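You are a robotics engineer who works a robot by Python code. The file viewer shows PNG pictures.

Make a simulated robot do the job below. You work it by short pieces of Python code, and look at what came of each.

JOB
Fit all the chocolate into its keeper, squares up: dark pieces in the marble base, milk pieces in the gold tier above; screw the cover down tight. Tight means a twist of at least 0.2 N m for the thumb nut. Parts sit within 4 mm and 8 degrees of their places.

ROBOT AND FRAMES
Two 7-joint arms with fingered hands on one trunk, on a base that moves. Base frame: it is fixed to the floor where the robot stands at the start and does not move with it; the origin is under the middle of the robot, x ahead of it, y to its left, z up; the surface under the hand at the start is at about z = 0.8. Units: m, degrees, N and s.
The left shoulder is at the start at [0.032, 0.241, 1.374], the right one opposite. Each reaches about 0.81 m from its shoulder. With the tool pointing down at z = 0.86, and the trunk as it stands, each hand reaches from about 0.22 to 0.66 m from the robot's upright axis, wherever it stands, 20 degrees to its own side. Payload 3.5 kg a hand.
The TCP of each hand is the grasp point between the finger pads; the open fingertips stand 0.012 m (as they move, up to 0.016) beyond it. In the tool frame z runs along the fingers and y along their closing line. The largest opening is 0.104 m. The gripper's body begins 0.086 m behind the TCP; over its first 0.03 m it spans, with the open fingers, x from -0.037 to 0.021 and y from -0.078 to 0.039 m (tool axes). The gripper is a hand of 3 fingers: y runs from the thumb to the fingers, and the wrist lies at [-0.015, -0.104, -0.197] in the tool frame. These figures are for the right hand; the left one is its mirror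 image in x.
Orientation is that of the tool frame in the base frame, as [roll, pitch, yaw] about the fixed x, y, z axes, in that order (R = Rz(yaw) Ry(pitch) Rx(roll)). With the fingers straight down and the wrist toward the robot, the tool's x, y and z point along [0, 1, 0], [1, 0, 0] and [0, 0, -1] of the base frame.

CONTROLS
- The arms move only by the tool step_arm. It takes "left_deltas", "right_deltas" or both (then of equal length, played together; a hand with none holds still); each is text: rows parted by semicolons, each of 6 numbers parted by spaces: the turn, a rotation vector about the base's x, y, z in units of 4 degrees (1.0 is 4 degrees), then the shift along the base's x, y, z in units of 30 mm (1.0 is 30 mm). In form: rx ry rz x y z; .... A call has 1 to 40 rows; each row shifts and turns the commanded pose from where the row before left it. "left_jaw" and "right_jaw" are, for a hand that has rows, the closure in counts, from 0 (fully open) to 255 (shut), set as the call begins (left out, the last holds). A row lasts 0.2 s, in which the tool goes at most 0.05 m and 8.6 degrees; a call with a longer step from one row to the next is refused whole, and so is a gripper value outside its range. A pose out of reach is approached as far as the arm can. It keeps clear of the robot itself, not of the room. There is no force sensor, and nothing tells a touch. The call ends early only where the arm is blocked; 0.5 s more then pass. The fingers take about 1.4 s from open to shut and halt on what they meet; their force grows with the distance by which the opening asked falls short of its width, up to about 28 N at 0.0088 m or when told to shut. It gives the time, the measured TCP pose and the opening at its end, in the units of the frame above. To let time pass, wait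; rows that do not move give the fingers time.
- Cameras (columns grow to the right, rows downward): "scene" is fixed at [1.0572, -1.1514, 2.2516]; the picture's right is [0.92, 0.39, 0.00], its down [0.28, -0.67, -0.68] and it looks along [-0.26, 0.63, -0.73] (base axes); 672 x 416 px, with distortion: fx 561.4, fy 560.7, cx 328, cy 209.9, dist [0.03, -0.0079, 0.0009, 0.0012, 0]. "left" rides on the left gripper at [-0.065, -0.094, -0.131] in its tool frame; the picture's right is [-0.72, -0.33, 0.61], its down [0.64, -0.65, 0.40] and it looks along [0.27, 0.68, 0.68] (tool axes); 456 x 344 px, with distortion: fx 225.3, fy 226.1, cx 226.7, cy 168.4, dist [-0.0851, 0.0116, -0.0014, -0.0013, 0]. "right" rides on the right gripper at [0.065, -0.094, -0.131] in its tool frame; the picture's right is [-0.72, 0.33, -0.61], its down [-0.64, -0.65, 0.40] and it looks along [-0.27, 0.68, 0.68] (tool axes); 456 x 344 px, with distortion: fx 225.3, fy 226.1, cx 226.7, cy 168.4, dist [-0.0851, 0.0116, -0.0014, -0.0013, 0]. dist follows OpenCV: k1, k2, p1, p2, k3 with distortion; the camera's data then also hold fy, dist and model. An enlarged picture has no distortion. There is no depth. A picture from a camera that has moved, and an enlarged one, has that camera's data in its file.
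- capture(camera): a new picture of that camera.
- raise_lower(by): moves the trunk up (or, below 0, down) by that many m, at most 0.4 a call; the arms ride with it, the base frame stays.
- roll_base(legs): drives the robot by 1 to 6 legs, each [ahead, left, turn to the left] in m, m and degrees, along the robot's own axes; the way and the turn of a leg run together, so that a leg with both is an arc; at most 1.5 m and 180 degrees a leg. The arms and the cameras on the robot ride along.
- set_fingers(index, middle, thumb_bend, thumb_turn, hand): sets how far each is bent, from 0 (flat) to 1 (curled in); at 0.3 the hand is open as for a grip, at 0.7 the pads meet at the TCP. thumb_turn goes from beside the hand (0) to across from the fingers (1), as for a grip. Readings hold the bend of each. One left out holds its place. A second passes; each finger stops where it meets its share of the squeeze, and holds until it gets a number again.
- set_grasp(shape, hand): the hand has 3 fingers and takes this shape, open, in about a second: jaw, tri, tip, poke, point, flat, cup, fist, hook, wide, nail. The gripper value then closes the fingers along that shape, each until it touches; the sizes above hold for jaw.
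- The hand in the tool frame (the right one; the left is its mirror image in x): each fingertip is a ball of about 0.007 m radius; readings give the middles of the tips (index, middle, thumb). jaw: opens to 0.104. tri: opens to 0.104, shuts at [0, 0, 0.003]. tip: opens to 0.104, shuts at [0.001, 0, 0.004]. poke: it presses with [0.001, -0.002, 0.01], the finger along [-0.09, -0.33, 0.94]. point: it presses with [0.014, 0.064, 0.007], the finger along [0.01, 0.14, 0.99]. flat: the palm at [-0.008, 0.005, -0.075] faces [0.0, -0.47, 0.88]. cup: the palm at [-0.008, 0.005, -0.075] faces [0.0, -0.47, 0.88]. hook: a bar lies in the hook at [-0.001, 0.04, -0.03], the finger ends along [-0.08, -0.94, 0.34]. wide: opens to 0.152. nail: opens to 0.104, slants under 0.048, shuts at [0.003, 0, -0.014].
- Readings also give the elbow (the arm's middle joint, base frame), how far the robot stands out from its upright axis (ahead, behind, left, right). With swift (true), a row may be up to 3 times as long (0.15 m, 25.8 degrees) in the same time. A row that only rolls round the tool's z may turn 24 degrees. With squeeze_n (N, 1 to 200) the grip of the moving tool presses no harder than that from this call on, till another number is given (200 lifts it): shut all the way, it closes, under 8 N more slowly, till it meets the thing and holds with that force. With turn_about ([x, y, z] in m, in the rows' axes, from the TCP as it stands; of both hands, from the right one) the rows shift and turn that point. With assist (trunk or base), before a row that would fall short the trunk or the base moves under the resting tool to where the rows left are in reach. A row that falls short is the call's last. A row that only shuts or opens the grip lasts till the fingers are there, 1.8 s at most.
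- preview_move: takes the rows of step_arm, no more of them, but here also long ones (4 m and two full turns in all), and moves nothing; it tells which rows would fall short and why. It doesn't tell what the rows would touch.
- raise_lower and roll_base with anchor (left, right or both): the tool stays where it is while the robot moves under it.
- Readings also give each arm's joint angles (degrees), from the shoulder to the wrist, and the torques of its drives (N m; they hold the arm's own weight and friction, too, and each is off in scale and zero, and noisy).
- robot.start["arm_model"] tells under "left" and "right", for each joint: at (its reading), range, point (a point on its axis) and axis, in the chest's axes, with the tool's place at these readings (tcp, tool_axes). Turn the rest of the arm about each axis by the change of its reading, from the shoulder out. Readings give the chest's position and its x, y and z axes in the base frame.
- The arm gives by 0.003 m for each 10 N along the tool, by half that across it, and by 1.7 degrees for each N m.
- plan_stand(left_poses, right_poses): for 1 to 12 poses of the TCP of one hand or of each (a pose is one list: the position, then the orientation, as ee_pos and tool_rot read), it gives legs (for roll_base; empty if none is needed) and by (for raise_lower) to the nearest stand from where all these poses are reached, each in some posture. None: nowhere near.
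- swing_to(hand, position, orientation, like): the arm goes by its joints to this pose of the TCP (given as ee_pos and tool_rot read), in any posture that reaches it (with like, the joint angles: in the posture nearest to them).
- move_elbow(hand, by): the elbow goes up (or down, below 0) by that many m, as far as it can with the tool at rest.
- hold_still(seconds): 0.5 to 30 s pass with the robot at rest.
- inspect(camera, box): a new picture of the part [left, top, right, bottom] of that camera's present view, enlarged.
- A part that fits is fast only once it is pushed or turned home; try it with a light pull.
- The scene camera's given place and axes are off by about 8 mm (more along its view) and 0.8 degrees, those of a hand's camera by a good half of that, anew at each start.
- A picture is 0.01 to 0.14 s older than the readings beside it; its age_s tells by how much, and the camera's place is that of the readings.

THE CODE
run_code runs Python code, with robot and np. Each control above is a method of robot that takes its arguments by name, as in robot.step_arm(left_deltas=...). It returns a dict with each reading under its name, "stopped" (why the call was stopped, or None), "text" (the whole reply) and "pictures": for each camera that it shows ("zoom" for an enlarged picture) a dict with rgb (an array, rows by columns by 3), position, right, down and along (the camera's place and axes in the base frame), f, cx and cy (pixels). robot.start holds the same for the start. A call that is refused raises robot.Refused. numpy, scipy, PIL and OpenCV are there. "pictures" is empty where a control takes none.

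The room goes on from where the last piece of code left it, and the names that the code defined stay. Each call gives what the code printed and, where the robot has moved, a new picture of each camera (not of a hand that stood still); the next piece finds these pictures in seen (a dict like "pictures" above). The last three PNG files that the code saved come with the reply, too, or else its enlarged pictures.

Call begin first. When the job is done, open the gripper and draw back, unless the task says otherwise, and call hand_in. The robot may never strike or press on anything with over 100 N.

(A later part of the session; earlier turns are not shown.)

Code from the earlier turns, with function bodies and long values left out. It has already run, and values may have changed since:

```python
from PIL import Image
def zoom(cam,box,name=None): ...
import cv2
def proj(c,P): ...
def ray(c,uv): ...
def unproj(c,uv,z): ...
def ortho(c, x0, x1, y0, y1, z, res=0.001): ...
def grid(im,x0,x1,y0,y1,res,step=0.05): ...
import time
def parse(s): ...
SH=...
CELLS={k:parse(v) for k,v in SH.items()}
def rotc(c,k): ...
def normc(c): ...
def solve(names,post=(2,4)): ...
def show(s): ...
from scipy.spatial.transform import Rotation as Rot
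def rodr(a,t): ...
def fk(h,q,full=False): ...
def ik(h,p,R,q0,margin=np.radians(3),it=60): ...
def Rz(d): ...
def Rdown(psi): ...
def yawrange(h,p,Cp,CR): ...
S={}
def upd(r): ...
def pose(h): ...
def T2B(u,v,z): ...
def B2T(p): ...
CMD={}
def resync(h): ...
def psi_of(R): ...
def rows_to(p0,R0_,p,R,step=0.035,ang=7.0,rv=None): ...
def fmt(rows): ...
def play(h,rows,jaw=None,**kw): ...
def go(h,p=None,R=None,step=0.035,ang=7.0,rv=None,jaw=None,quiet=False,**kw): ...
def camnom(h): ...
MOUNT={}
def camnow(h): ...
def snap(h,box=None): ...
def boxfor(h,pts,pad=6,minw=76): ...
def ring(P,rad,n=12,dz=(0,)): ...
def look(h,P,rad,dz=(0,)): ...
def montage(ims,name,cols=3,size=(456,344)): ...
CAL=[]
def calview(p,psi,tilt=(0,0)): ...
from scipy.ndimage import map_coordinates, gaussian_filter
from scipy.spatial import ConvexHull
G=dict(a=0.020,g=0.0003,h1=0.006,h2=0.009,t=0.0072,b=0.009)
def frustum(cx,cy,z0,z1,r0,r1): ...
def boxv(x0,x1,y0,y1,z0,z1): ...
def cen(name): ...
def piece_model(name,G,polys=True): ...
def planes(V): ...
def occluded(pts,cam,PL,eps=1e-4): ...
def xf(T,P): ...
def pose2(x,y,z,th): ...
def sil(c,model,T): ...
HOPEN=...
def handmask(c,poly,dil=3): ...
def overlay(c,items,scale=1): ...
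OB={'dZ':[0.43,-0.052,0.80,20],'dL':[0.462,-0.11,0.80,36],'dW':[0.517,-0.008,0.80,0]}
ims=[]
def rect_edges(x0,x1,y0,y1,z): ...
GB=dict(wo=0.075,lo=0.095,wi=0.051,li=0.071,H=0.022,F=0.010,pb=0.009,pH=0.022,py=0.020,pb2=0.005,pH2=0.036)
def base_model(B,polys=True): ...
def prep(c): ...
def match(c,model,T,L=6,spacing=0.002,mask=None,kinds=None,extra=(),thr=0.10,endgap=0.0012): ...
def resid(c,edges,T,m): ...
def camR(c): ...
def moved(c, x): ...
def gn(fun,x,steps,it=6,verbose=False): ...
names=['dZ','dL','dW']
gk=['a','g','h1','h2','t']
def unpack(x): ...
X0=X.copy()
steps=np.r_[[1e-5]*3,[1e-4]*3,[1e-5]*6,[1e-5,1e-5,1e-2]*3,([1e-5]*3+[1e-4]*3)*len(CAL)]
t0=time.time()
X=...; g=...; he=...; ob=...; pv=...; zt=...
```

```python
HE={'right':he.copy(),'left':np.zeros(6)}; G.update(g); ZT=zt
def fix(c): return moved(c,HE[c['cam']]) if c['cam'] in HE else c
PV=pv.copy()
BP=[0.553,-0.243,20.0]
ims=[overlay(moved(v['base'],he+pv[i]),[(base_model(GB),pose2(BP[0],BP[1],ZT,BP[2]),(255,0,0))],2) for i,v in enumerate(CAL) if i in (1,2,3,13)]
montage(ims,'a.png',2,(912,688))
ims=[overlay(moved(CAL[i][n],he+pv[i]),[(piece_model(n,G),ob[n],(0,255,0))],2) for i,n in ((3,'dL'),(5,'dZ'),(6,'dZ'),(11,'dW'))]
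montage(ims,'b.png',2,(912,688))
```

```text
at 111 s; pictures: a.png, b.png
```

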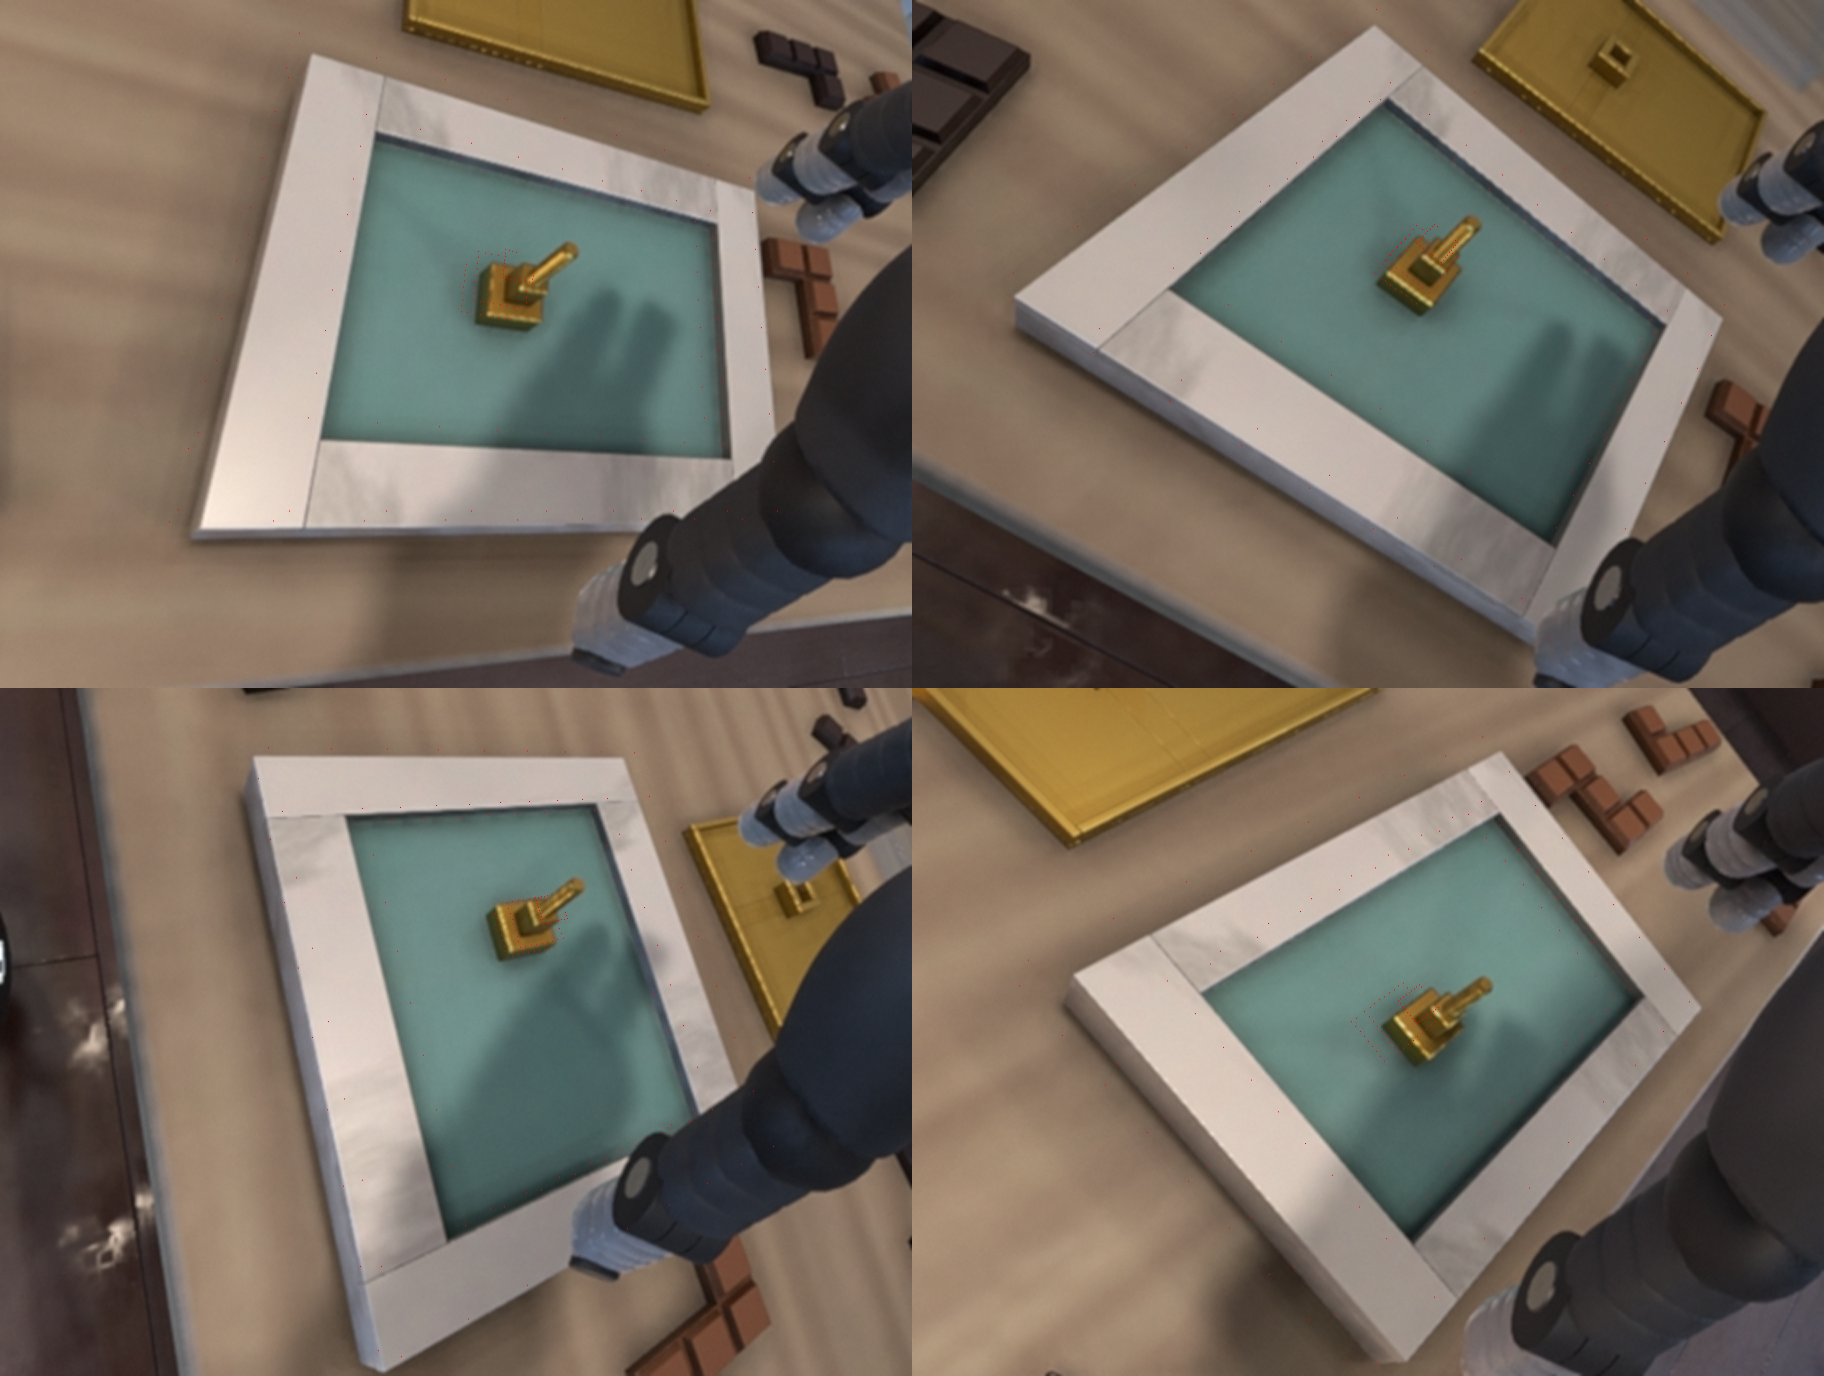

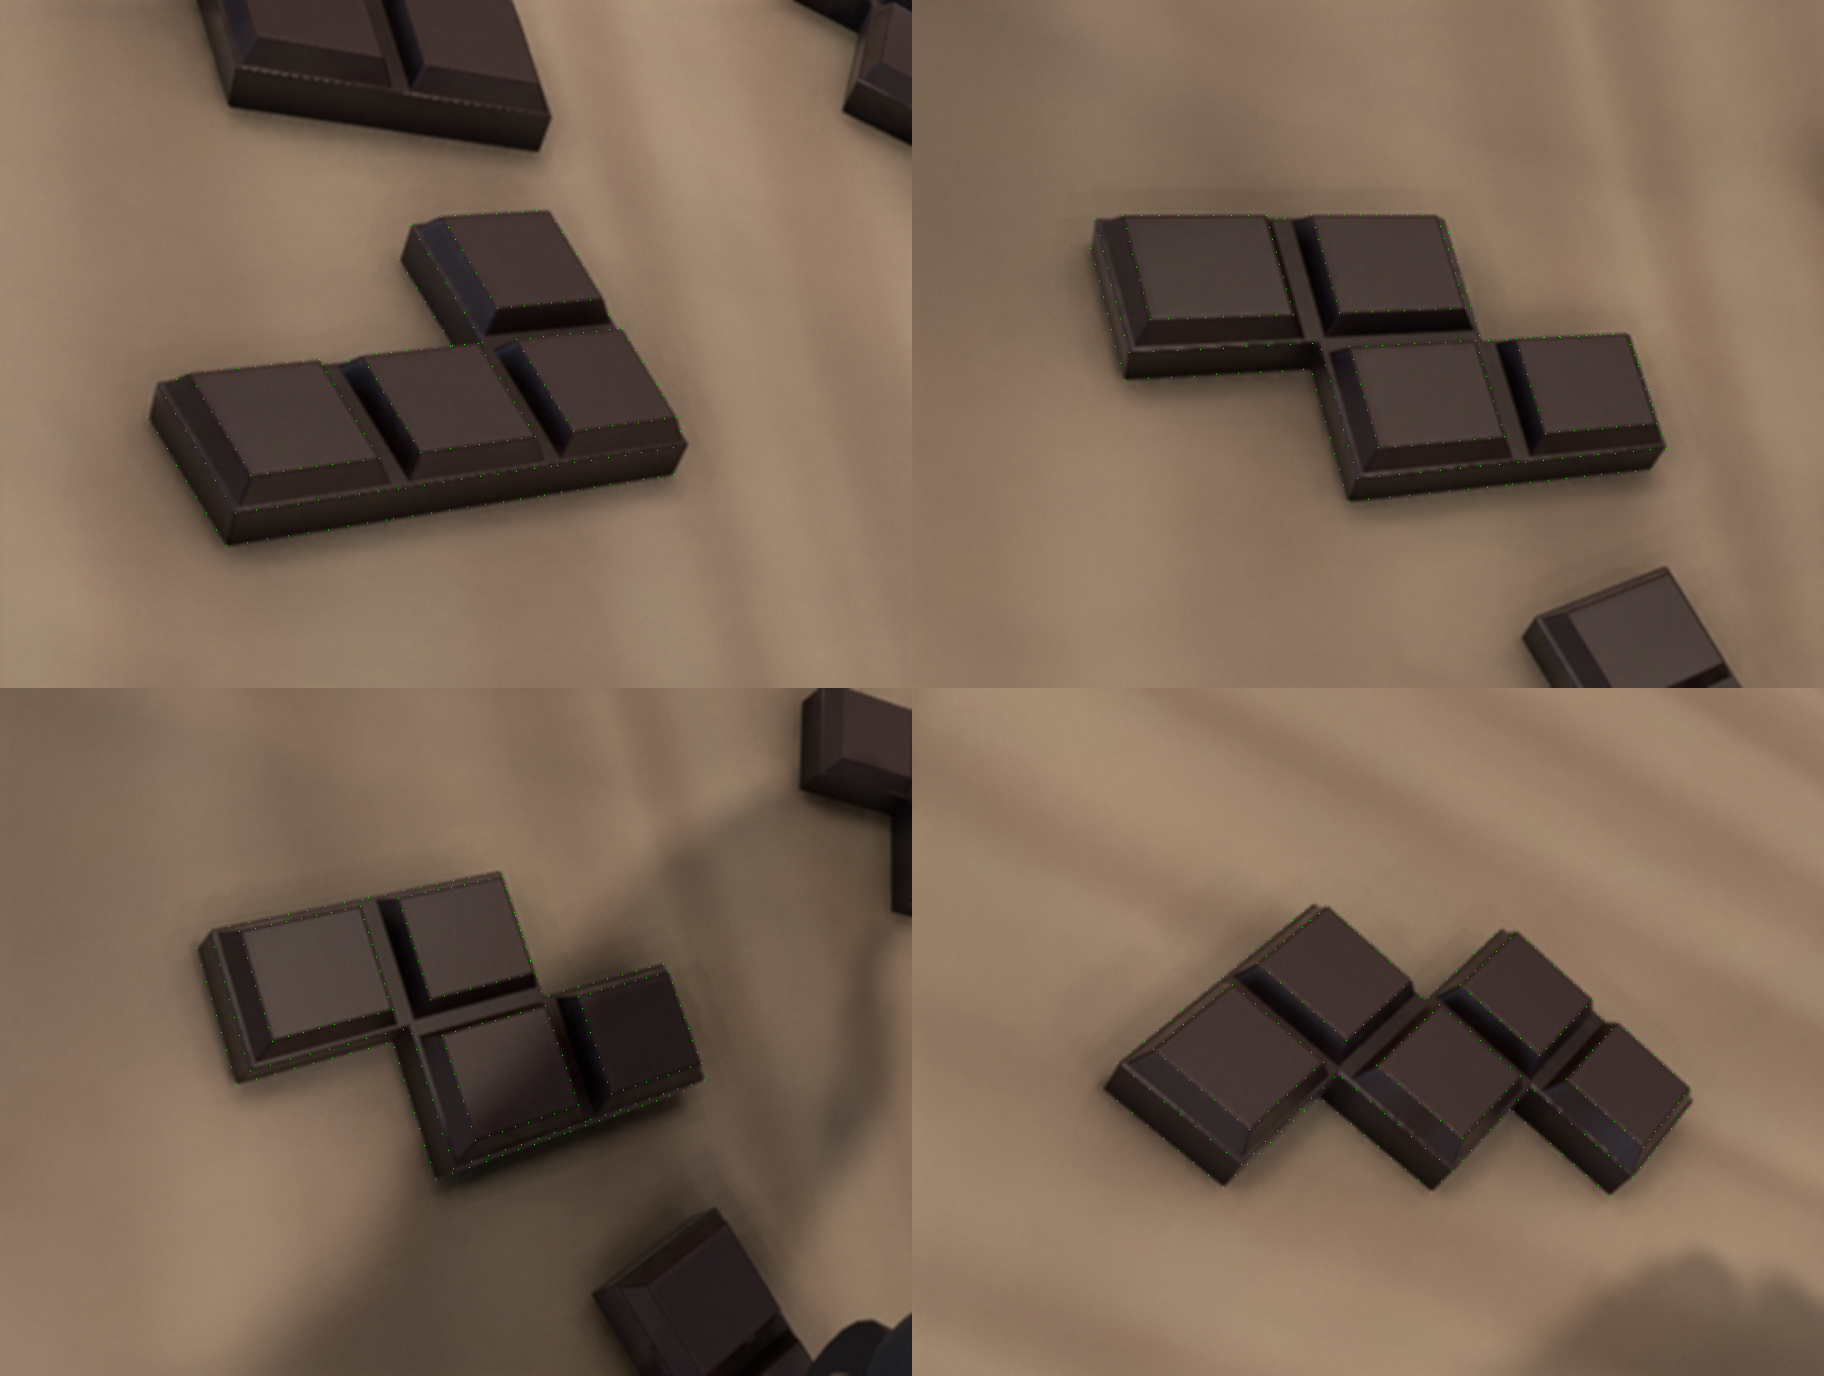

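```python
def tri(obs):
    A=np.zeros((3,3)); b=np.zeros(3)
    for c,uv in obs:
        d=ray(c,np.array(uv,float)); M=np.eye(3)-np.outer(d,d); A+=M; b+=M@c['position']
    P=np.linalg.solve(A,b); return P,[np.linalg.norm(proj(c,P)-uv).round(1) for c,uv in obs]
cs={i:moved(CAL[i]['base'],he+pv[i]) for i in (1,2,3,13)}
off={1:(0,0),2:(912,0),3:(0,688),13:(912,688)}
def tt(d):
    P,e=tri([(cs[i],(np.array(p)-off[i]+0.5)/2-0.5) for i,p in d.items()]); print(P.round(4),e); return P
c1=tt({1:(376,132),2:(1388,99),3:(597,804),13:(1203,991)})
c2=tt({1:(717,223),2:(1667,324),13:(1501,813)})
c3=tt({1:(732,459),2:(1553,549),3:(446,1239),13:(1644,998)})
c4=tt({1:(321,438),2:(1170,288),3:(345,815),13:(1414,1241)})
o1=tt({1:(313,54),2:(1375,26),3:(625,758),13:(1075,975)})
pt=tt({1:(570,247),2:(1473,221),3:(577,884),13:(1484,984)})
ce=(c1+c2+c3+c4)/4; d=(c1-c4+c2-c3); th=np.degrees(np.arctan2(d[1],d[0]))
print(ce,th,[( (p-ce)@Rz(th)).round(4) for p in (c1,c2,c3,c4,o1,pt)])
lo_=(o1-ce)@Rz(th); GB.update(wo=lo_[0],lo=lo_[1],H=ce[2]-ZT,F=ce[2]-ZT-0.008,wi=np.linalg.norm(d)/4,li=np.linalg.norm(c1-c2+c4-c3)/4)
GB['pH']=GB['F']+0.013; GB['pH2']=GB['pH']+0.014
bk=list(GB)
vs=[i for i,v in enumerate(CAL) if 'base' in v]
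X=np.r_[ce[0],ce[1],th,[GB[k] for k in bk],np.zeros(6*len(vs))]; X0=X.copy()
for L in (6,4,3,3):
    B=dict(zip(bk,X[3:14])); T=pose2(X[0],X[1],ZT,X[2]); mod=base_model(B); q=X[14:].reshape(-1,6)
    MM=[(j,i,match(moved(CAL[i]['base'],he+pv[i]+q[j]),mod,T,L=L,mask=CAL[i]['base']['mask'],spacing=0.003)) for j,i in enumerate(vs)]
    MM=[m for m in MM if m[2] is not None]
    def fun(x):
        ed=base_model(dict(zip(bk,x[3:14])),False)['edges']; T=pose2(x[0],x[1],ZT,x[2]); q=x[14:].reshape(-1,6)
        r=np.concatenate([resid(moved(CAL[i]['base'],he+pv[i]+q[j]),ed,T,m)*m['w'] for j,i,m in MM])
        return np.r_[r,(x[3:14]-X0[3:14])/0.002,(q[:,:3]/0.0005).ravel()*3,(q[:,3:]/0.001).ravel()*3],len(r)
    gn.c=0.8; X=gn(fun,X,np.r_[1e-5,1e-5,1e-2,[1e-5]*11,([1e-5]*3+[1e-4]*3)*len(vs)],it=3); r,nd=fun(X)
    print(L,nd,np.median(np.abs(r[:nd])).round(2),X[:3].round(4),dict(zip(bk,(X[3:14]*1000).round(2).tolist())))
GB=dict(zip(bk,X[3:14])); BP=X[:3].copy(); q=X[14:].reshape(-1,6)
for j,i in enumerate(vs): PV[i]=pv[i]+q[j]
# true tool pose vs reading vs command
tn=np.array([0.065,-0.094,-0.131])
for i,v in enumerate(CAL):
    c=moved(v['full'],PV[i]); Rt=camR(c)@MOUNT['right'][1].T; p=c['position']-Rt@tn
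    print(i,'cam',(PV[i][:3]*1000).round(1),'read',((v['full']['tool'][0]-p)*1000).round(1),'cmd',((v['full']['cmd'][0]-p)*1000).round(1),Rot.from_matrix(v['full']['cmd'][1]@Rt.T).as_rotvec(degrees=True).round(2))
```

```text
[ 0.5702 -0.1655  0.825 ] [np.float64(1.4), np.float64(0.7), np.float64(0.4), np.float64(1.6)]
[ 0.6167 -0.2948  0.8274] [np.float64(0.9), np.float64(0.6), np.float64(0.5)]
[ 0.5237 -0.3292  0.8259] [np.float64(1.8), np.float64(0.9), np.float64(2.1), np.float64(0.4)]
[ 0.4767 -0.1995  0.8254] [np.float64(2.0), np.float64(0.7), np.float64(2.1), np.float64(2.4)]
[ 0.5835 -0.1365  0.8253] [np.float64(1.1), np.float64(0.8), np.float64(0.3), np.float64(0.6)]
[ 0.5406 -0.2286  0.8692] [np.float64(1.7), np.float64(0.3), np.float64(1.6), np.float64(0.6)]
[ 0.5468289  -0.24726445  0.82591322] 20.11625196623191 [array([ 0.0501,  0.0687, -0.0009]), array([ 0.0493, -0.0687,  0.0015]), array([-0.0499, -0.069 , -0.    ]), array([-0.0494,  0.069 , -0.0005]), array([ 0.0726,  0.0914, -0.0006]), array([0.0006, 0.0197, 0.0433])]
6 3143 0.34 [ 0.547  -0.2482 20.0821] {'wo': 72.83, 'lo': 92.77, 'wi': 50.38, 'li': 70.1, 'H': 24.96, 'F': 19.95, 'pb': 9.39, 'pH': 29.17, 'py': 19.94, 'pb2': 5.01, 'pH2': 43.31}
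4 3182 0.2 [ 0.5469 -0.2483 20.0698] {'wo': 72.78, 'lo': 92.81, 'wi': 50.22, 'li': 70.11, 'H': 25.05, 'F': 24.7, 'pb': 9.48, 'pH': 29.12, 'py': 19.82, 'pb2': 5.0, 'pH2': 43.37}
3 3487 0.17 [ 0.5468 -0.2483 20.0645] {'wo': 72.76, 'lo': 92.8, 'wi': 50.2, 'li': 70.08, 'H': 25.15, 'F': 24.96, 'pb': 9.32, 'pH': 29.06, 'py': 19.75, 'pb2': 5.03, 'pH2': 43.45}
3 3556 0.18 [ 0.5468 -0.2483 20.0627] {'wo': 72.75, 'lo': 92.8, 'wi': 50.19, 'li': 70.06, 'H': 25.17, 'F': 25.04, 'pb': 9.26, 'pH': 29.01, 'py': 19.71, 'pb2': 5.01, 'pH2': 43.45}
0 cam [-0.6 -0.6 -0.4] read [-0.7 -0.5 -1.4] cmd [-0.1  0.6  1.7] [ 0.09 -0.11  0.16]
1 cam [ 0.4  0.5 -0.1] read [0.  0.6 0.1] cmd [ 0.2 -0.6  0.7] [ 0.23 -0.07  0.04]
2 cam [ 0.1  0.4 -0.1] read [-1.3  0.7 -0.2] cmd [-1.3 -1.5  0.9] [0.21 0.07 0.34]
3 cam [ 0.2  0.5 -0.1] read [-0.5 -1.2 -0. ] cmd [-1.4 -0.1  0.6] [0.06 0.28 0.22]
4 cam [ 0.3 -0.5  0.1] read [-0.9 -2.   0.2] cmd [-0.8 -1.3  1.5] [-0.17  0.31  0.2 ]
5 cam [0.1 0.  0.3] read [-1.   1.   0.2] cmd [ 0.1 -0.4  0.8] [-0.05  0.07  0.4 ]
6 cam [ 0.3  0.7 -0.7] read [-1.7 -1.  -0.4] cmd [-1.  -1.   1.2] [-0.03  0.03  0.41]
7 cam [0.2 0.3 0.5] read [-0.6 -1.  -2.4] cmd [-0.9 -1.4  0.3] [-0.28  0.26  0.07]
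8 cam [-0.2  0.   0. ] read [-1.7 -1.   0.8] cmd [-0.5 -1.   2.2] [-0.23  0.1   0.22]
9 cam [-0.2 -0.9  0.2] read [-2.2  0.   1. ] cmd [-1.4 -0.2  1.3] [-0.3  -0.01  0.13]
10 cam [ 0.2 -0.  -0.5] read [-1.2 -0.9  0.6] cmd [-0.6  0.3  2.8] [0.31 0.28 0.12]
11 cam [-0.2 -0.1 -0.3] read [-0.9 -1.3 -0. ] cmd [-0.9 -0.3  1.4] [0.02 0.1  0.08]
12 cam [0.  0.2 0.4] read [-0.1  0.2  0.9] cmd [0.6 0.4 0.8] [ 0.05  0.09 -0.05]
13 cam [ 0.2 -0.3  0.2] read [-1.1  1.   0.1] cmd [1.3 0.6 1.9] [0.32 0.01 0.02]
14 cam [-0.5  0.   0.5] read [-1.1  0.9 -0.9] cmd [-0.   0.4  0.6] [0.24 0.41 0.11]
at 111 s; pictures: none, as the robot has not moved
```

```python
GB['F']=0.017
for i,n in enumerate(names): OB[n]=[ob[n][0][0],ob[n][0][1],ZT,np.degrees(np.arctan2(ob[n][1][1,0],ob[n][1][0,0]))]
PSI={'right':-10.0}
def goy(h,p,psi,**kw):
    # tool straight down; turn by the unwrapped yaw
    p0,R_=CMD[h]; cur=psi_of(R_); cur+=360*np.round((PSI[h]-cur)/360)
    R=Rdown(psi); rv=(Rot.from_rotvec([0,0,0])).as_rotvec()
    if R_[2,2]>-0.9995:
        go(h,None,Rdown(cur),quiet=True)
    if abs(psi-cur)>60: r=go(h,p,R,rv=np.array([0,0,psi-cur]),**kw)
    else: r=go(h,p,R,**kw)
    PSI[h]=psi; return r
def loc(name,x,y,z=0): 
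    c0=cen(name); return np.array([(x-c0[0])*G['a'],(y-c0[1])*G['a'],z])
upd(robot.set_grasp(shape='tip',hand='right'))
gp=xf(pose2(*OB['dL']),loc('dL',1,0)); print(gp)
goy('right',[0.48,-0.15,0.96],30,jaw=170)
goy('right',[gp[0],gp[1],0.94],126.3)
goy('right',[gp[0],gp[1],0.85],126.3)
print(S['right_fingertips'],S['right_elbow'])
z=snap('right',[140,150,300,300]); Image.fromarray(z['rgb']).save('a.png')
```

```text
[ 0.45803034 -0.12110926  0.79939602]
right err mm [-1.6 -0.3  0.1] deg [ 0.05 -0.09 -0.  ] q [94.2, 39.7, -125.6, 137.2, 23.8, -73.4, 106.9] w 0.0327
right err mm [-1.9  0.6 -0.6] deg [ 0.52  0.13 -0.1 ] q [94.1, 39.6, -121.8, 109.1, 116.4, -33.5, -60.8] w 0.0344
right err mm [-1.2  0.  -0.7] deg [ 0.08  0.06 -0.1 ] q [80.3, 34.8, -120.9, 96.6, 115.3, -29.8, -69.5] w 0.0344
[[0.0002, 0.0243, 0.0041], [-0.0091, -0.0045, -0.0467], [-0.0001, -0.025, 0.0025]] [0.5084, -0.4171, 1.2144]
at 122 s; pictures: scene, right, a.png
```

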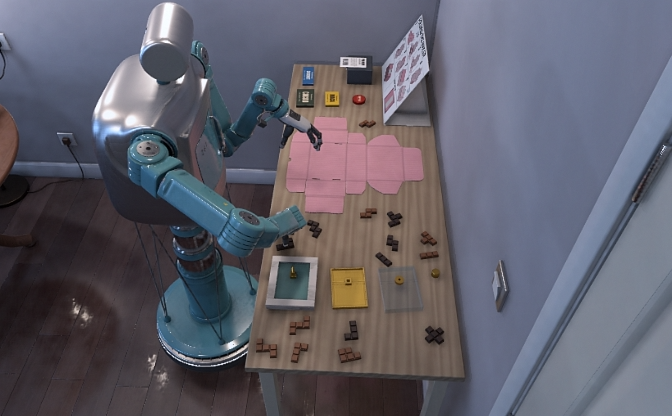

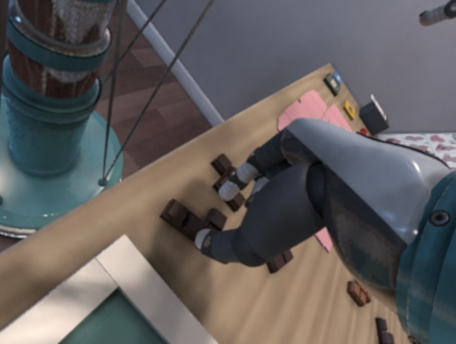

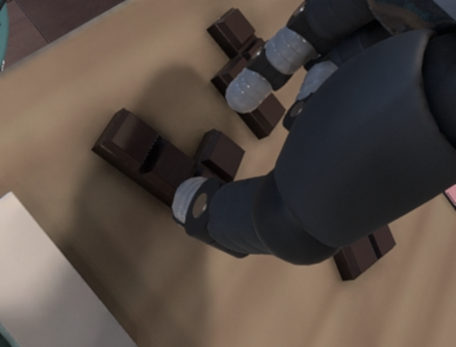

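```python
rv=np.mean([Rot.from_matrix(MOUNT['right'][1].T@v['full']['tool'][1].T@camR(v['full'])).as_rotvec() for v in CAL],0)
U,_,Vt=np.linalg.svd(MOUNT['right'][1]@cv2.Rodrigues(rv)[0])
MOUNT['right']=(np.array([0.0649,-0.0936,-0.1309]),U@Vt)
Mx=np.diag([-1.,1,1]); MOUNT['left']=(Mx@MOUNT['right'][0],Mx@MOUNT['right'][1]@Mx)
def mul(A,B): return (A[1]@B[0]+A[0],A[1]@B[1])
def inv(A): return (-A[1].T@A[0],A[1].T)
def camT(c):
    U,_,Vt=np.linalg.svd(camR(c)); return (c['position'],U@Vt)
def withT(c,T):
    d=dict(c); d.update(position=T[0],right=T[1][:,0],down=T[1][:,1],along=T[1][:,2]); return d
def mount_true(h): return mul(MOUNT[h],(HE[h][:3],cv2.Rodrigues(HE[h][3:])[0]))
def tool_of(cfixed): return mul(camT(cfixed),inv(mount_true(cfixed['cam'])))
def toolcam(h='right'):
    c={k:v for k,v in robot.start['pictures'][h].items() if k!='rgb'}; return withT(c,mount_true(h))
def handpoly(half=None):
    ft=np.array(S['right_fingertips']); c=toolcam()
    di=proj(c,ft[0])-proj(c,[0.0002,0.0243,0.0041]); dt=proj(c,ft[2])-proj(c,[0,-0.025,0.0025])
    P=[(218,192,1,0),(222,183,1,0),(232,178,.9,0),(238,166,.7,0),(250,152,.5,0),(278,135,0,0),(286,122,0,0),(305,115,0,0),(330,118,0,0),(370,132,0,0),(400,147,0,0),(430,155,0,0),(470,165,0,0),(470,360,0,0),(410,360,0,0),(385,305,0,0),(355,282,0,0),(335,255,0,0),(325,228,0,0),(292,246,0,.2),(264,255,0,.5),(258,263,0,.5),(247,268,0,.6),(232,263,0,.7),(222,264,0,.8),(205,257,0,1),(196,247,0,1),(195,238,0,1),(198,231,0,1),(207,228,0,1),(218,232,0,.9),(236,227,0,.6),(243,207,0,.5),(249,196,0,.3),(254,181,.3,0),(240,191,.8,0),(230,201,1,0),(222,200,1,0)]
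    P=np.array(P,float); return P[:,:2]+P[:,2:3]*di+P[:,3:4]*dt
def shot(box=None,h='right',dil=2.5):
    c=snap(h,box); prep(c)
    c['mask']=handmask(c,handpoly(),dil) if h=='right' else None
    return fix(c)
def shot_at(pts,pad=10,h='right',minw=76):
    b=boxfor(h,pts,pad,minw); return None if b is None else shot(b,h)
PM={n:piece_model(n,G) for n in SH}
BM=base_model(GB)
def verts(model,T): return xf(T,np.vstack(model['polys']))
def pert(T,x):
    return (T[0]+x[:3],cv2.Rodrigues(np.asarray(x[3:6],float))[0]@T[1])
def fitobj(cs,model,T0,sig,Ls=(12,8,5,3,3),kinds=None,extra=(),verbose=True,start=None):
    sig=np.array(sig,float); x=np.zeros(6) if start is None else np.array(start,float)
    for L in Ls:
        T=pert(T0,x); MM=[(c,match(c,model,T,L=L,mask=c.get('mask'),kinds=kinds if (kinds is not None or L<6) else (0,1),spacing=0.0015,extra=extra)) for c in cs]
        MM=[m for m in MM if m[1] is not None and len(m[1]['idx'])]
        def fun(x):
            T=pert(T0,x); r=np.concatenate([resid(c,model['edges'],T,m)*m['w'] for c,m in MM]); return np.r_[r,2*x/sig],len(r)
        gn.c=max(0.7,L/4); x=gn(fun,x,np.array([1e-5]*3+[1e-4]*3),it=2)
    T=pert(T0,x); rr=np.concatenate([resid(c,model['edges'],T,m) for c,m in MM]); tot=sum(m['tot'] for c,m in MM)
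    fitobj.q=(np.abs(rr)<1).sum()/tot; fitobj.n=tot
    if verbose: print(' fit n',tot,'inl %.2f'%fitobj.q,'d',(x[:3]*1000).round(2),np.degrees(x[3:]).round(2),'sd',(np.sqrt(np.diag(gn.cov))[:3]*2000).round(2))
    return T
FLAT=[0.01,0.01,1e-5,1e-5,1e-5,0.2]
def yaw(T): return np.degrees(np.arctan2(T[1][1,0],T[1][0,0]))
def tilt(T): return np.degrees(np.arccos(np.clip(T[1][2,2],-1,1)))
def pp(T): return '[%.4f %.4f %.4f] yaw %.2f tilt %.2f'%(*T[0],yaw(T),tilt(T))
def viz(c,items,scale=1.5,mask=True):
    im=overlay(c,items,scale)
    if mask and c.get('mask') is not None:
        m=cv2.resize(c['mask'],im.shape[1::-1],interpolation=cv2.INTER_NEAREST); cv2.drawContours(im,cv2.findContours(m,cv2.RETR_LIST,cv2.CHAIN_APPROX_NONE)[0],-1,(90,90,0),1)
    return im
def bright(im,g=0.7): return (255*(im/255.)**g).astype(np.uint8)
W={n:pose2(*OB[n]) for n in names}
c=shot_at(verts(PM['dL'],W['dL'])); T=fitobj([c],PM['dL'],W['dL'],FLAT); print(pp(T),pp(tool_of(c)),CMD['right'][0])
Image.fromarray(bright(viz(c,[(PM['dL'],T,(0,255,0))]))).save('a.png')
```

```text
fit n 189 inl 0.84 d [-1.1   0.04  0.  ] [-0.    0.    0.11] sd [0.07 0.07 0.01]
[0.4580 -0.1141 0.7994] yaw 36.37 tilt 0.00 [0.4566 -0.1207 0.8491] yaw -143.82 tilt 179.97 [ 0.45803034 -0.12110926  0.85      ]
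at 122 s; pictures: a.png
```

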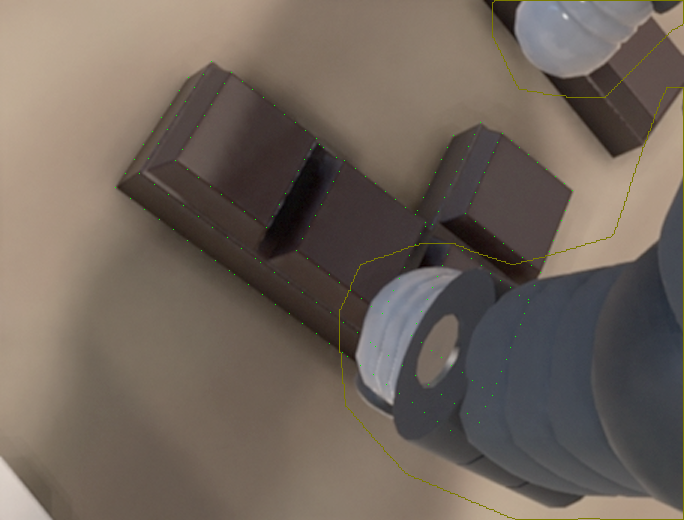

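```python
def nudge(h,dp=(0,0,0),dpsi=0.0,**kw):
    p,R=CMD[h]; PSI[h]+=dpsi
    kw.setdefault('quiet',True)
    return go(h,p+np.asarray(dp,float),Rz(dpsi)@R,**kw)
def wrap(a,m=360): return (a+m/2)%m-m/2
def align(name,gl,dpsi,zc,sig=FLAT,show=False):
    # gl: grip point in the piece's frame, dpsi: closing line against the piece's x, zc: TCP height over the piece's bottom
    c=shot_at(verts(PM[name],W[name])); T=fitobj([c],PM[name],W[name],sig); W[name]=T
    tl=tool_of(c); want=xf(T,gl)+[0,0,zc]
    e=want-tl[0]; ea=wrap(yaw(T)+dpsi-psi_of(tl[1]))
    print(' align err',(e*1000).round(2),round(ea,2))
    if show: Image.fromarray(bright(viz(c,[(PM[name],T,(0,255,0))],1))).save('b.png')
    return e,ea
gl=loc('dL',1,0)
e,ea=align('dL',gl,90,0.030); nudge('right',e,ea)
e,ea=align('dL',gl,90,0.0165); nudge('right',e,ea,step=0.006)
e,ea=align('dL',gl,90,0.0165)
r=upd(robot.step_arm(right_deltas='0 0 0 0 0 0',right_jaw=255,squeeze_n=5)); print(r['right_width'],r['right_fingertips'])
e,ea=align('dL',gl,90,0.0165,sig=[0.01,0.01,0.002,0.05,0.05,0.2],show=True)
c=shot([150,160,280,260]); Image.fromarray(bright(c['rgb'])).save('a.png')
```

```text
fit n 189 inl 0.82 d [-1.1   0.04  0.  ] [-0.    0.    0.11] sd [0.07 0.07 0.01]
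 align err [  0.35  -0.33 -19.7 ] 0.19
 fit n 181 inl 0.76 d [0.69 0.95 0.  ] [0.   0.   0.15] sd [0.07 0.08 0.01]
 align err [  0.27   0.24 -14.09] 0.28
 fit n 175 inl 0.70 d [ 1.6  -0.14  0.  ] [ 0.    0.   -0.45] sd [0.09 0.1  0.01]
 align err [-0.58  0.37 -0.58] -0.64
0.0108 [[0.0013, 0.0096, 0.0039], [-0.009, -0.0035, -0.051], [-0.0006, -0.0185, 0.0025]]
 fit n 120 inl 0.57 d [-0.27 -0.7   1.27] [-3.17 -1.38  0.45] sd [0.41 0.68 0.66]
 align err [-0.55 -0.84  0.56] -0.26
at 125 s; pictures: scene, right, b.png, a.png
```

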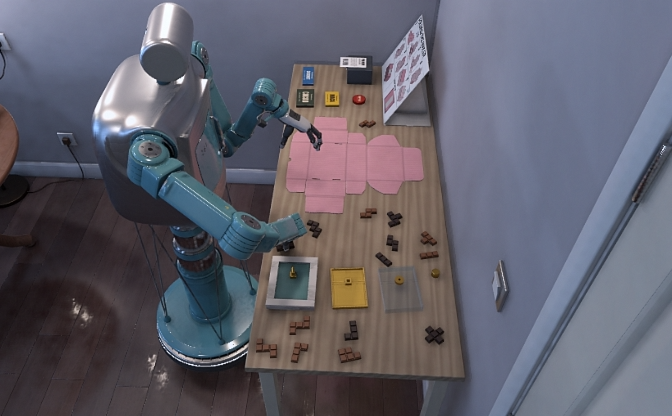

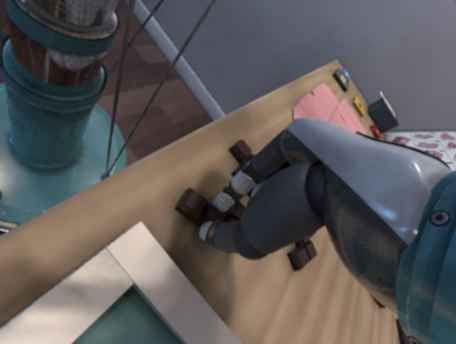

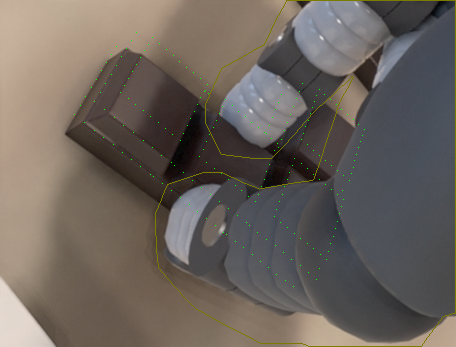

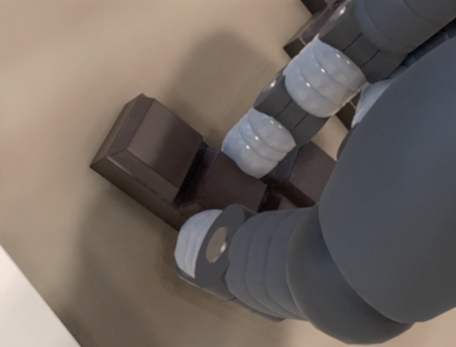

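```python
def multifit(cs,model,T0,sig,starts,Ls=(8,5,3,3),**kw):
    best=None
    for s in starts:
        try: T=fitobj(cs,model,T0,sig,Ls=Ls,verbose=False,start=s,**kw)
        except Exception as ex: continue
        sc=fitobj.q
        if best is None or sc>best[0]: best=(sc,T,s)
    x=np.r_[best[1][0]-T0[0],cv2.Rodrigues(best[1][1]@T0[1].T)[0].ravel()]
    return fitobj(cs,model,T0,sig,Ls=(3,3),start=x,**kw)
def starts_along(d,vals,angs=(0,)): return [np.r_[np.array(d)*v,0,0,np.radians(a)] for v in vals for a in angs]
T0=pose2(*OB['dL']); tl=tool_of(c)
T=multifit([c],PM['dL'],T0,[0.01,0.01,0.0005,0.02,0.02,0.2],starts_along(tl[1][:,1],(-0.006,-0.004,-0.002,0),(-4,0,4)))
print(pp(T)); IH=mul(inv(tl),T); print('in hand',pp(IH))
im1=bright(viz(c,[(PM['dL'],T,(0,255,0))],1.5))
nudge('right',[0,0,0.012],step=0.004); print(S['right_width'],S['right_fingertips'])
c=shot([150,160,280,260]); tl=tool_of(c)
T=fitobj([c],PM['dL'],mul(tl,IH),[0.003,0.003,0.003,0.1,0.1,0.1]); print(pp(T))
im2=bright(viz(c,[(PM['dL'],T,(0,255,0))],1.5))
Image.fromarray(np.hstack([im1,im2])).save('a.png')
```

```text
fit n 112 inl 0.84 d [ 2.5  -1.41  0.45] [-0.18  0.36  2.23] sd [0.23 0.37 0.42]
[0.4616 -0.1155 0.7998] yaw 38.49 tilt 0.40
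in hand [-0.0044 0.0024 0.0171] yaw 178.27 tilt 179.61
0.0039 [[0.0006, 0.0056, 0.0044], [-0.0072, -0.0035, -0.0496], [0.0003, -0.0129, 0.0033]]
 fit n 93 inl 0.44 d [-1.31 -0.27  0.31] [-4.18  0.64  0.33] sd [0.84 1.4  1.98]
[0.4584 -0.1158 0.8103] yaw 38.61 tilt 4.42
at 126 s; pictures: scene, right, a.png
```

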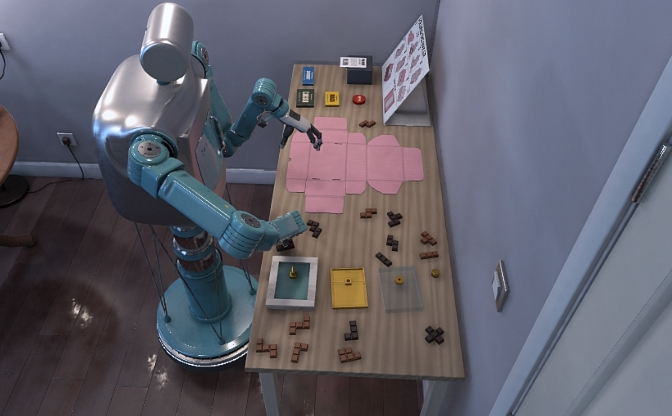

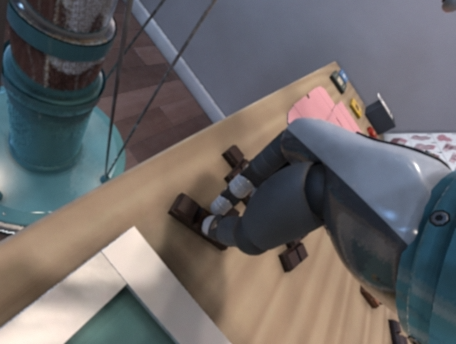

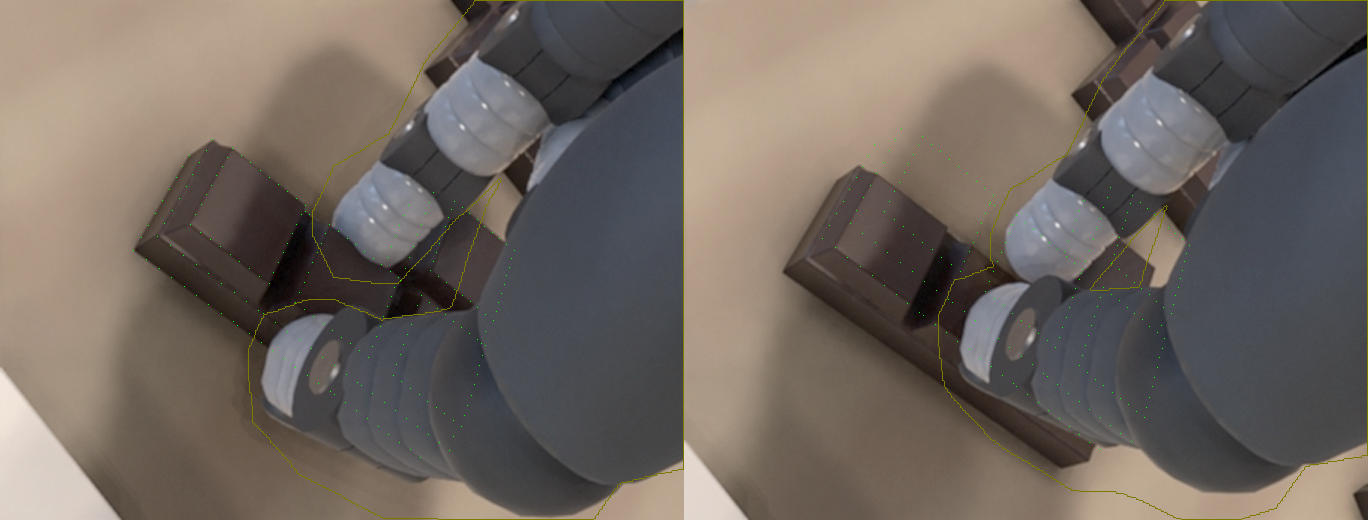

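```python
def jaw(j,h='right',**kw):
    r=upd(robot.step_arm(**{h+'_deltas':'0 0 0 0 0 0',h+'_jaw':int(j)},**kw)); return r
def tips(h='right'): 
    f=np.array(S[h+'_fingertips'])*1000; return 'w %.1f idx %s thb %s'%(S[h+'_width']*1000,f[0],f[2])
jaw(175,squeeze_n=200); print(tips())
W['dL']=pose2(0.4605,-0.1155,ZT,38.5)
e,ea=align('dL',gl,90,0.020); nudge('right',e,ea)
e,ea=align('dL',gl,90,0.012); nudge('right',e,ea,step=0.004)
e,ea=align('dL',gl,90,0.012)
jaw(200); print(tips())
jaw(255,squeeze_n=10); print(tips())
upd(robot.hold_still(seconds=1)); print(tips())
c=shot([150,160,280,260]); tl=tool_of(c)
T=multifit([c],PM['dL'],W['dL'],[0.01,0.01,0.0005,0.02,0.02,0.2],starts_along(tl[1][:,1],(-0.004,-0.002,0,0.002),(-4,0,4)))
print(pp(T)); IH=mul(inv(tl),T); print('in hand',pp(IH))
im1=bright(viz(c,[(PM['dL'],T,(0,255,0))],1.5))
nudge('right',[0,0,0.012],step=0.004); print(tips())
c=shot([150,160,280,260]); tl=tool_of(c)
T=fitobj([c],PM['dL'],mul(tl,IH),[0.003,0.003,0.003,0.1,0.1,0.1]); print(pp(T))
im2=bright(viz(c,[(PM['dL'],T,(0,255,0))],1.5))
Image.fromarray(np.hstack([im1,im2])).save('a.png')
```

```text
w 31.3 idx [-0.7 23.2  4. ] thb [ -0.3 -25.2   3.6]
 fit n 172 inl 0.84 d [-0.63 -0.79  0.  ] [-0.    0.   -0.09] sd [0.07 0.07 0.01]
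 align err [ 1.34 -3.18 -7.65] 1.77
 fit n 168 inl 0.78 d [1.26 0.99 0.  ] [ 0.    0.   -0.18] sd [0.09 0.09 0.01]
 align err [ 0.69  0.83 -9.16] -0.01
 fit n 161 inl 0.86 d [-1.02 -0.86  0.  ] [-0.    0.    0.03] sd [0.09 0.09 0.01]
 align err [-0.86 -0.59 -0.88] 0.08
w 26.1 idx [ 0.6 12.6  2.1] thb [  1.1 -14.    1.3]
w 22.5 idx [ 1.  14.1  3. ] thb [ -0.2 -15.2   2.5]
w 19.3 idx [ 0.1 14.2  2.8] thb [ -0.2 -15.2   2.5]
 fit n 109 inl 0.89 d [-0.23 -0.41  0.06] [-0.27  0.18  0.51] sd [0.21 0.37 0.38]
[0.4599 -0.1166 0.7995] yaw 38.77 tilt 0.32
in hand [-0.0039 0.0049 0.0127] yaw 179.47 tilt 179.73
w 12.3 idx [1.  7.8 2.8] thb [ 1.3 -7.9  0.8]
 fit n 86 inl 0.28 d [-0.12 -0.36  0.87] [ 0.32 -1.59  4.33] sd [0.83 1.56 2.29]
[0.4594 -0.1180 0.8110] yaw 43.14 tilt 1.51
at 133 s; pictures: scene, right, a.png
```

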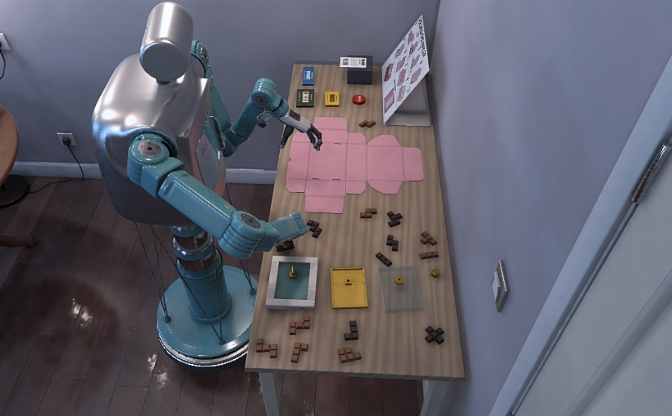

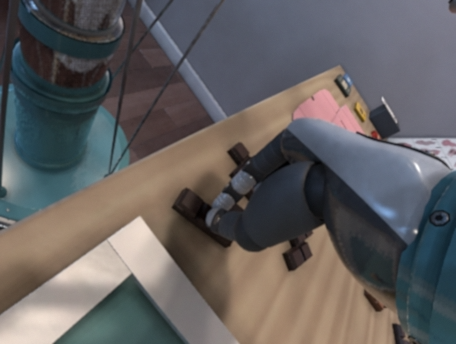

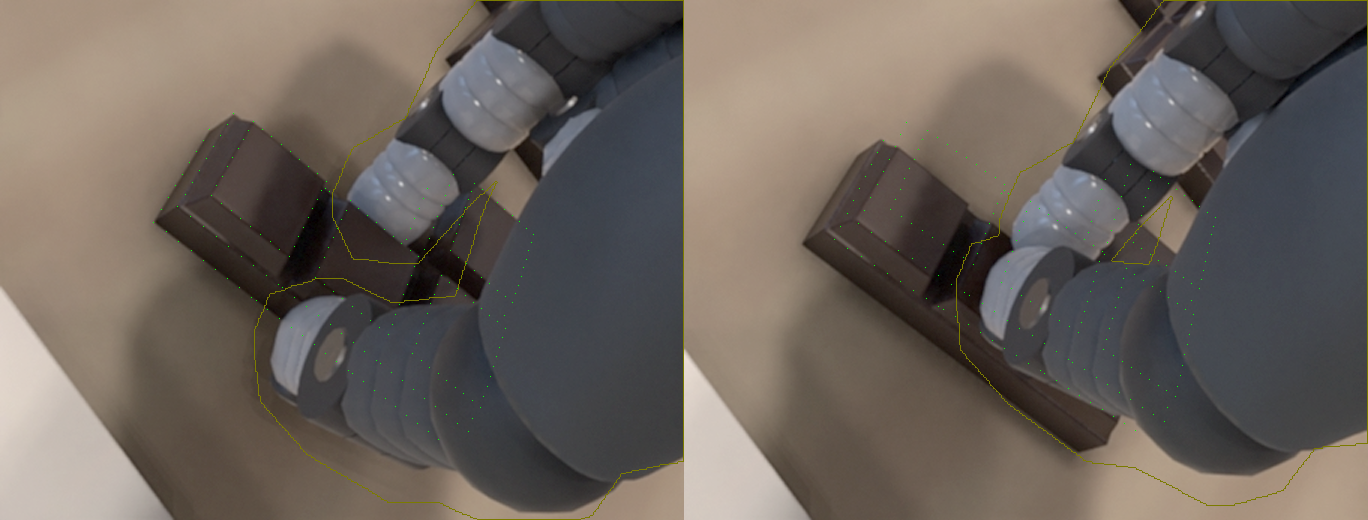

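```python
def drawtips(c,scale=1.5,im=None,h='right',tl=None):
    if im is None: im=cv2.resize(bright(c['rgb']),None,fx=scale,fy=scale,interpolation=cv2.INTER_CUBIC)
    tl=tool_of(c) if tl is None else tl
    for f in np.array(S[h+'_fingertips']):
        P=xf(tl,f); d=P-c['position']; d/=np.linalg.norm(d); a=np.cross(d,[0,0,1.]); a/=np.linalg.norm(a); b=np.cross(d,a)
        t=np.linspace(0,2*np.pi,40)[:,None]; uv=(proj(c,P+0.007*(np.cos(t)*a+np.sin(t)*b))+.5)*scale-.5
        cv2.polylines(im,[uv.round().astype(np.int32)],True,(255,0,0),1)
    return im
ims=[]
nudge('right',[0,0,0.02])
for j in (255,210,175):
    jaw(j,squeeze_n=200); upd(robot.hold_still(seconds=1)); print(j,tips(),S['right_bend'])
    ims.append(drawtips(shot([180,165,270,265]),1))
Image.fromarray(np.hstack(ims)).save('a.png')
```

```text
255 w 0.0 idx [2.  5.5 3.7] thb [-4.7 -1.   2.6] [0.7, 0.99, 0.7, 1.0]
210 w 18.1 idx [ 0.1 16.2  3.7] thb [  0.1 -16.6   2.7] [0.62, 0.93, 0.63, 1.0]
175 w 30.9 idx [-0.3 23.2  4.2] thb [  0.4 -24.6   3.1] [0.57, 0.93, 0.58, 1.0]
at 139 s; pictures: scene, right, a.png
```

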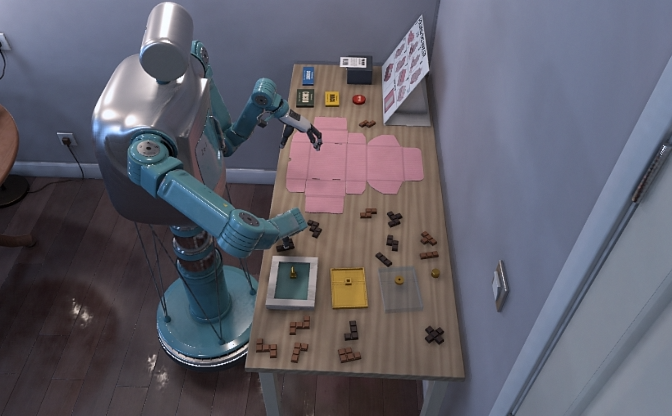

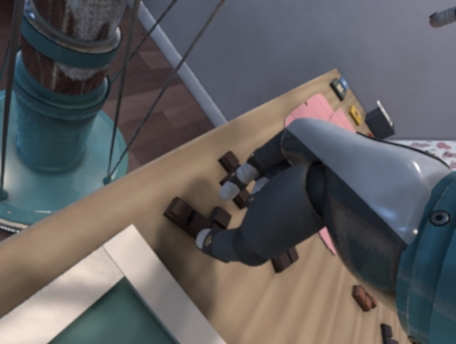

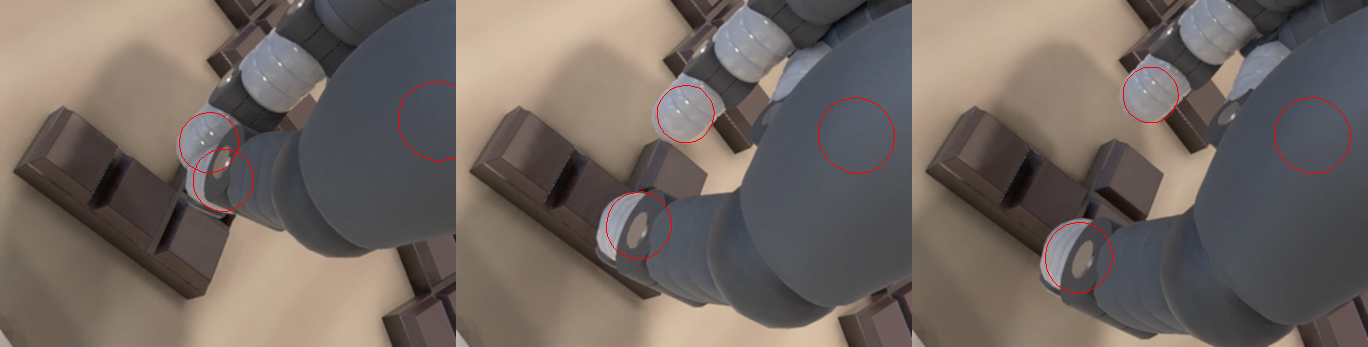

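```python
W['dL']=pose2(0.4599,-0.1166,ZT,38.7)
e,ea=align('dL',gl,90,0.020); nudge('right',e,ea,step=0.01)
e,ea=align('dL',gl,90,0.0105); nudge('right',e,ea,step=0.004)
e,ea=align('dL',gl,90,0.0105); print(tips(),S['right_ee_pos'])
jaw(255,squeeze_n=5); print(tips())
upd(robot.hold_still(seconds=1)); print(tips())
c=shot([150,160,280,260]); tl=tool_of(c)
T=multifit([c],PM['dL'],W['dL'],[0.01,0.01,0.0005,0.02,0.02,0.2],starts_along(tl[1][:,1],(-0.004,-0.002,0,0.002),(-4,0,4)))
print(pp(T)); IH=mul(inv(tl),T); print('in hand',pp(IH))
im1=bright(viz(c,[(PM['dL'],T,(0,255,0))],1.5))
nudge('right',[0,0,0.012],step=0.004); print(tips())
c=shot([150,160,280,260]); tl=tool_of(c)
T=fitobj([c],PM['dL'],mul(tl,IH),[0.003,0.003,0.003,0.1,0.1,0.1]); print(pp(T))
im2=bright(viz(c,[(PM['dL'],T,(0,255,0))],1.5))
Image.fromarray(np.hstack([im1,im2])).save('a.png')
```

```text
fit n 185 inl 0.79 d [ 0.84 -2.62 -0.  ] [-0.    0.   -0.16] sd [0.07 0.07 0.01]
 align err [  0.64  -0.64 -22.27] 0.22
 fit n 168 inl 0.81 d [0.09 2.01 0.  ] [ 0.   0.  -0.3] sd [0.09 0.09 0.01]
 align err [ 1.000e-02 -3.400e-01 -1.061e+01] -0.44
 fit n 161 inl 0.78 d [ 0.92 -0.75 -0.  ] [-0.    0.    0.04] sd [0.09 0.09 0.01]
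 align err [-0.05 -3.33 -2.04] 0.07
w 31.4 idx [-0.2 21.3  4. ] thb [  0.4 -24.6   3.1] [0.4593, -0.1221, 0.8118]
w 20.6 idx [ 0.  18.4  5.1] thb [ -0.2 -17.5   2.8]
w 13.4 idx [-0.2 14.3  3.7] thb [ -0.5 -14.6   2.9]
 fit n 113 inl 0.86 d [-2.37  2.11  0.2 ] [-0.02  0.24 -0.55] sd [0.21 0.36 0.38]
[0.4594 -0.1158 0.7996] yaw 37.72 tilt 0.24
in hand [-0.0029 0.0050 0.0131] yaw -179.54 tilt 179.78
w 13.3 idx [-0.2 14.3  3.7] thb [  0.  -16.7   3.2]
 fit n 117 inl 0.85 d [ 0.04 -0.46 -0.01] [ 0.38  0.95 -0.4 ] sd [0.24 0.52 0.58]
[0.4608 -0.1165 0.8091] yaw 37.36 tilt 0.90
at 144 s; pictures: scene, right, a.png
```

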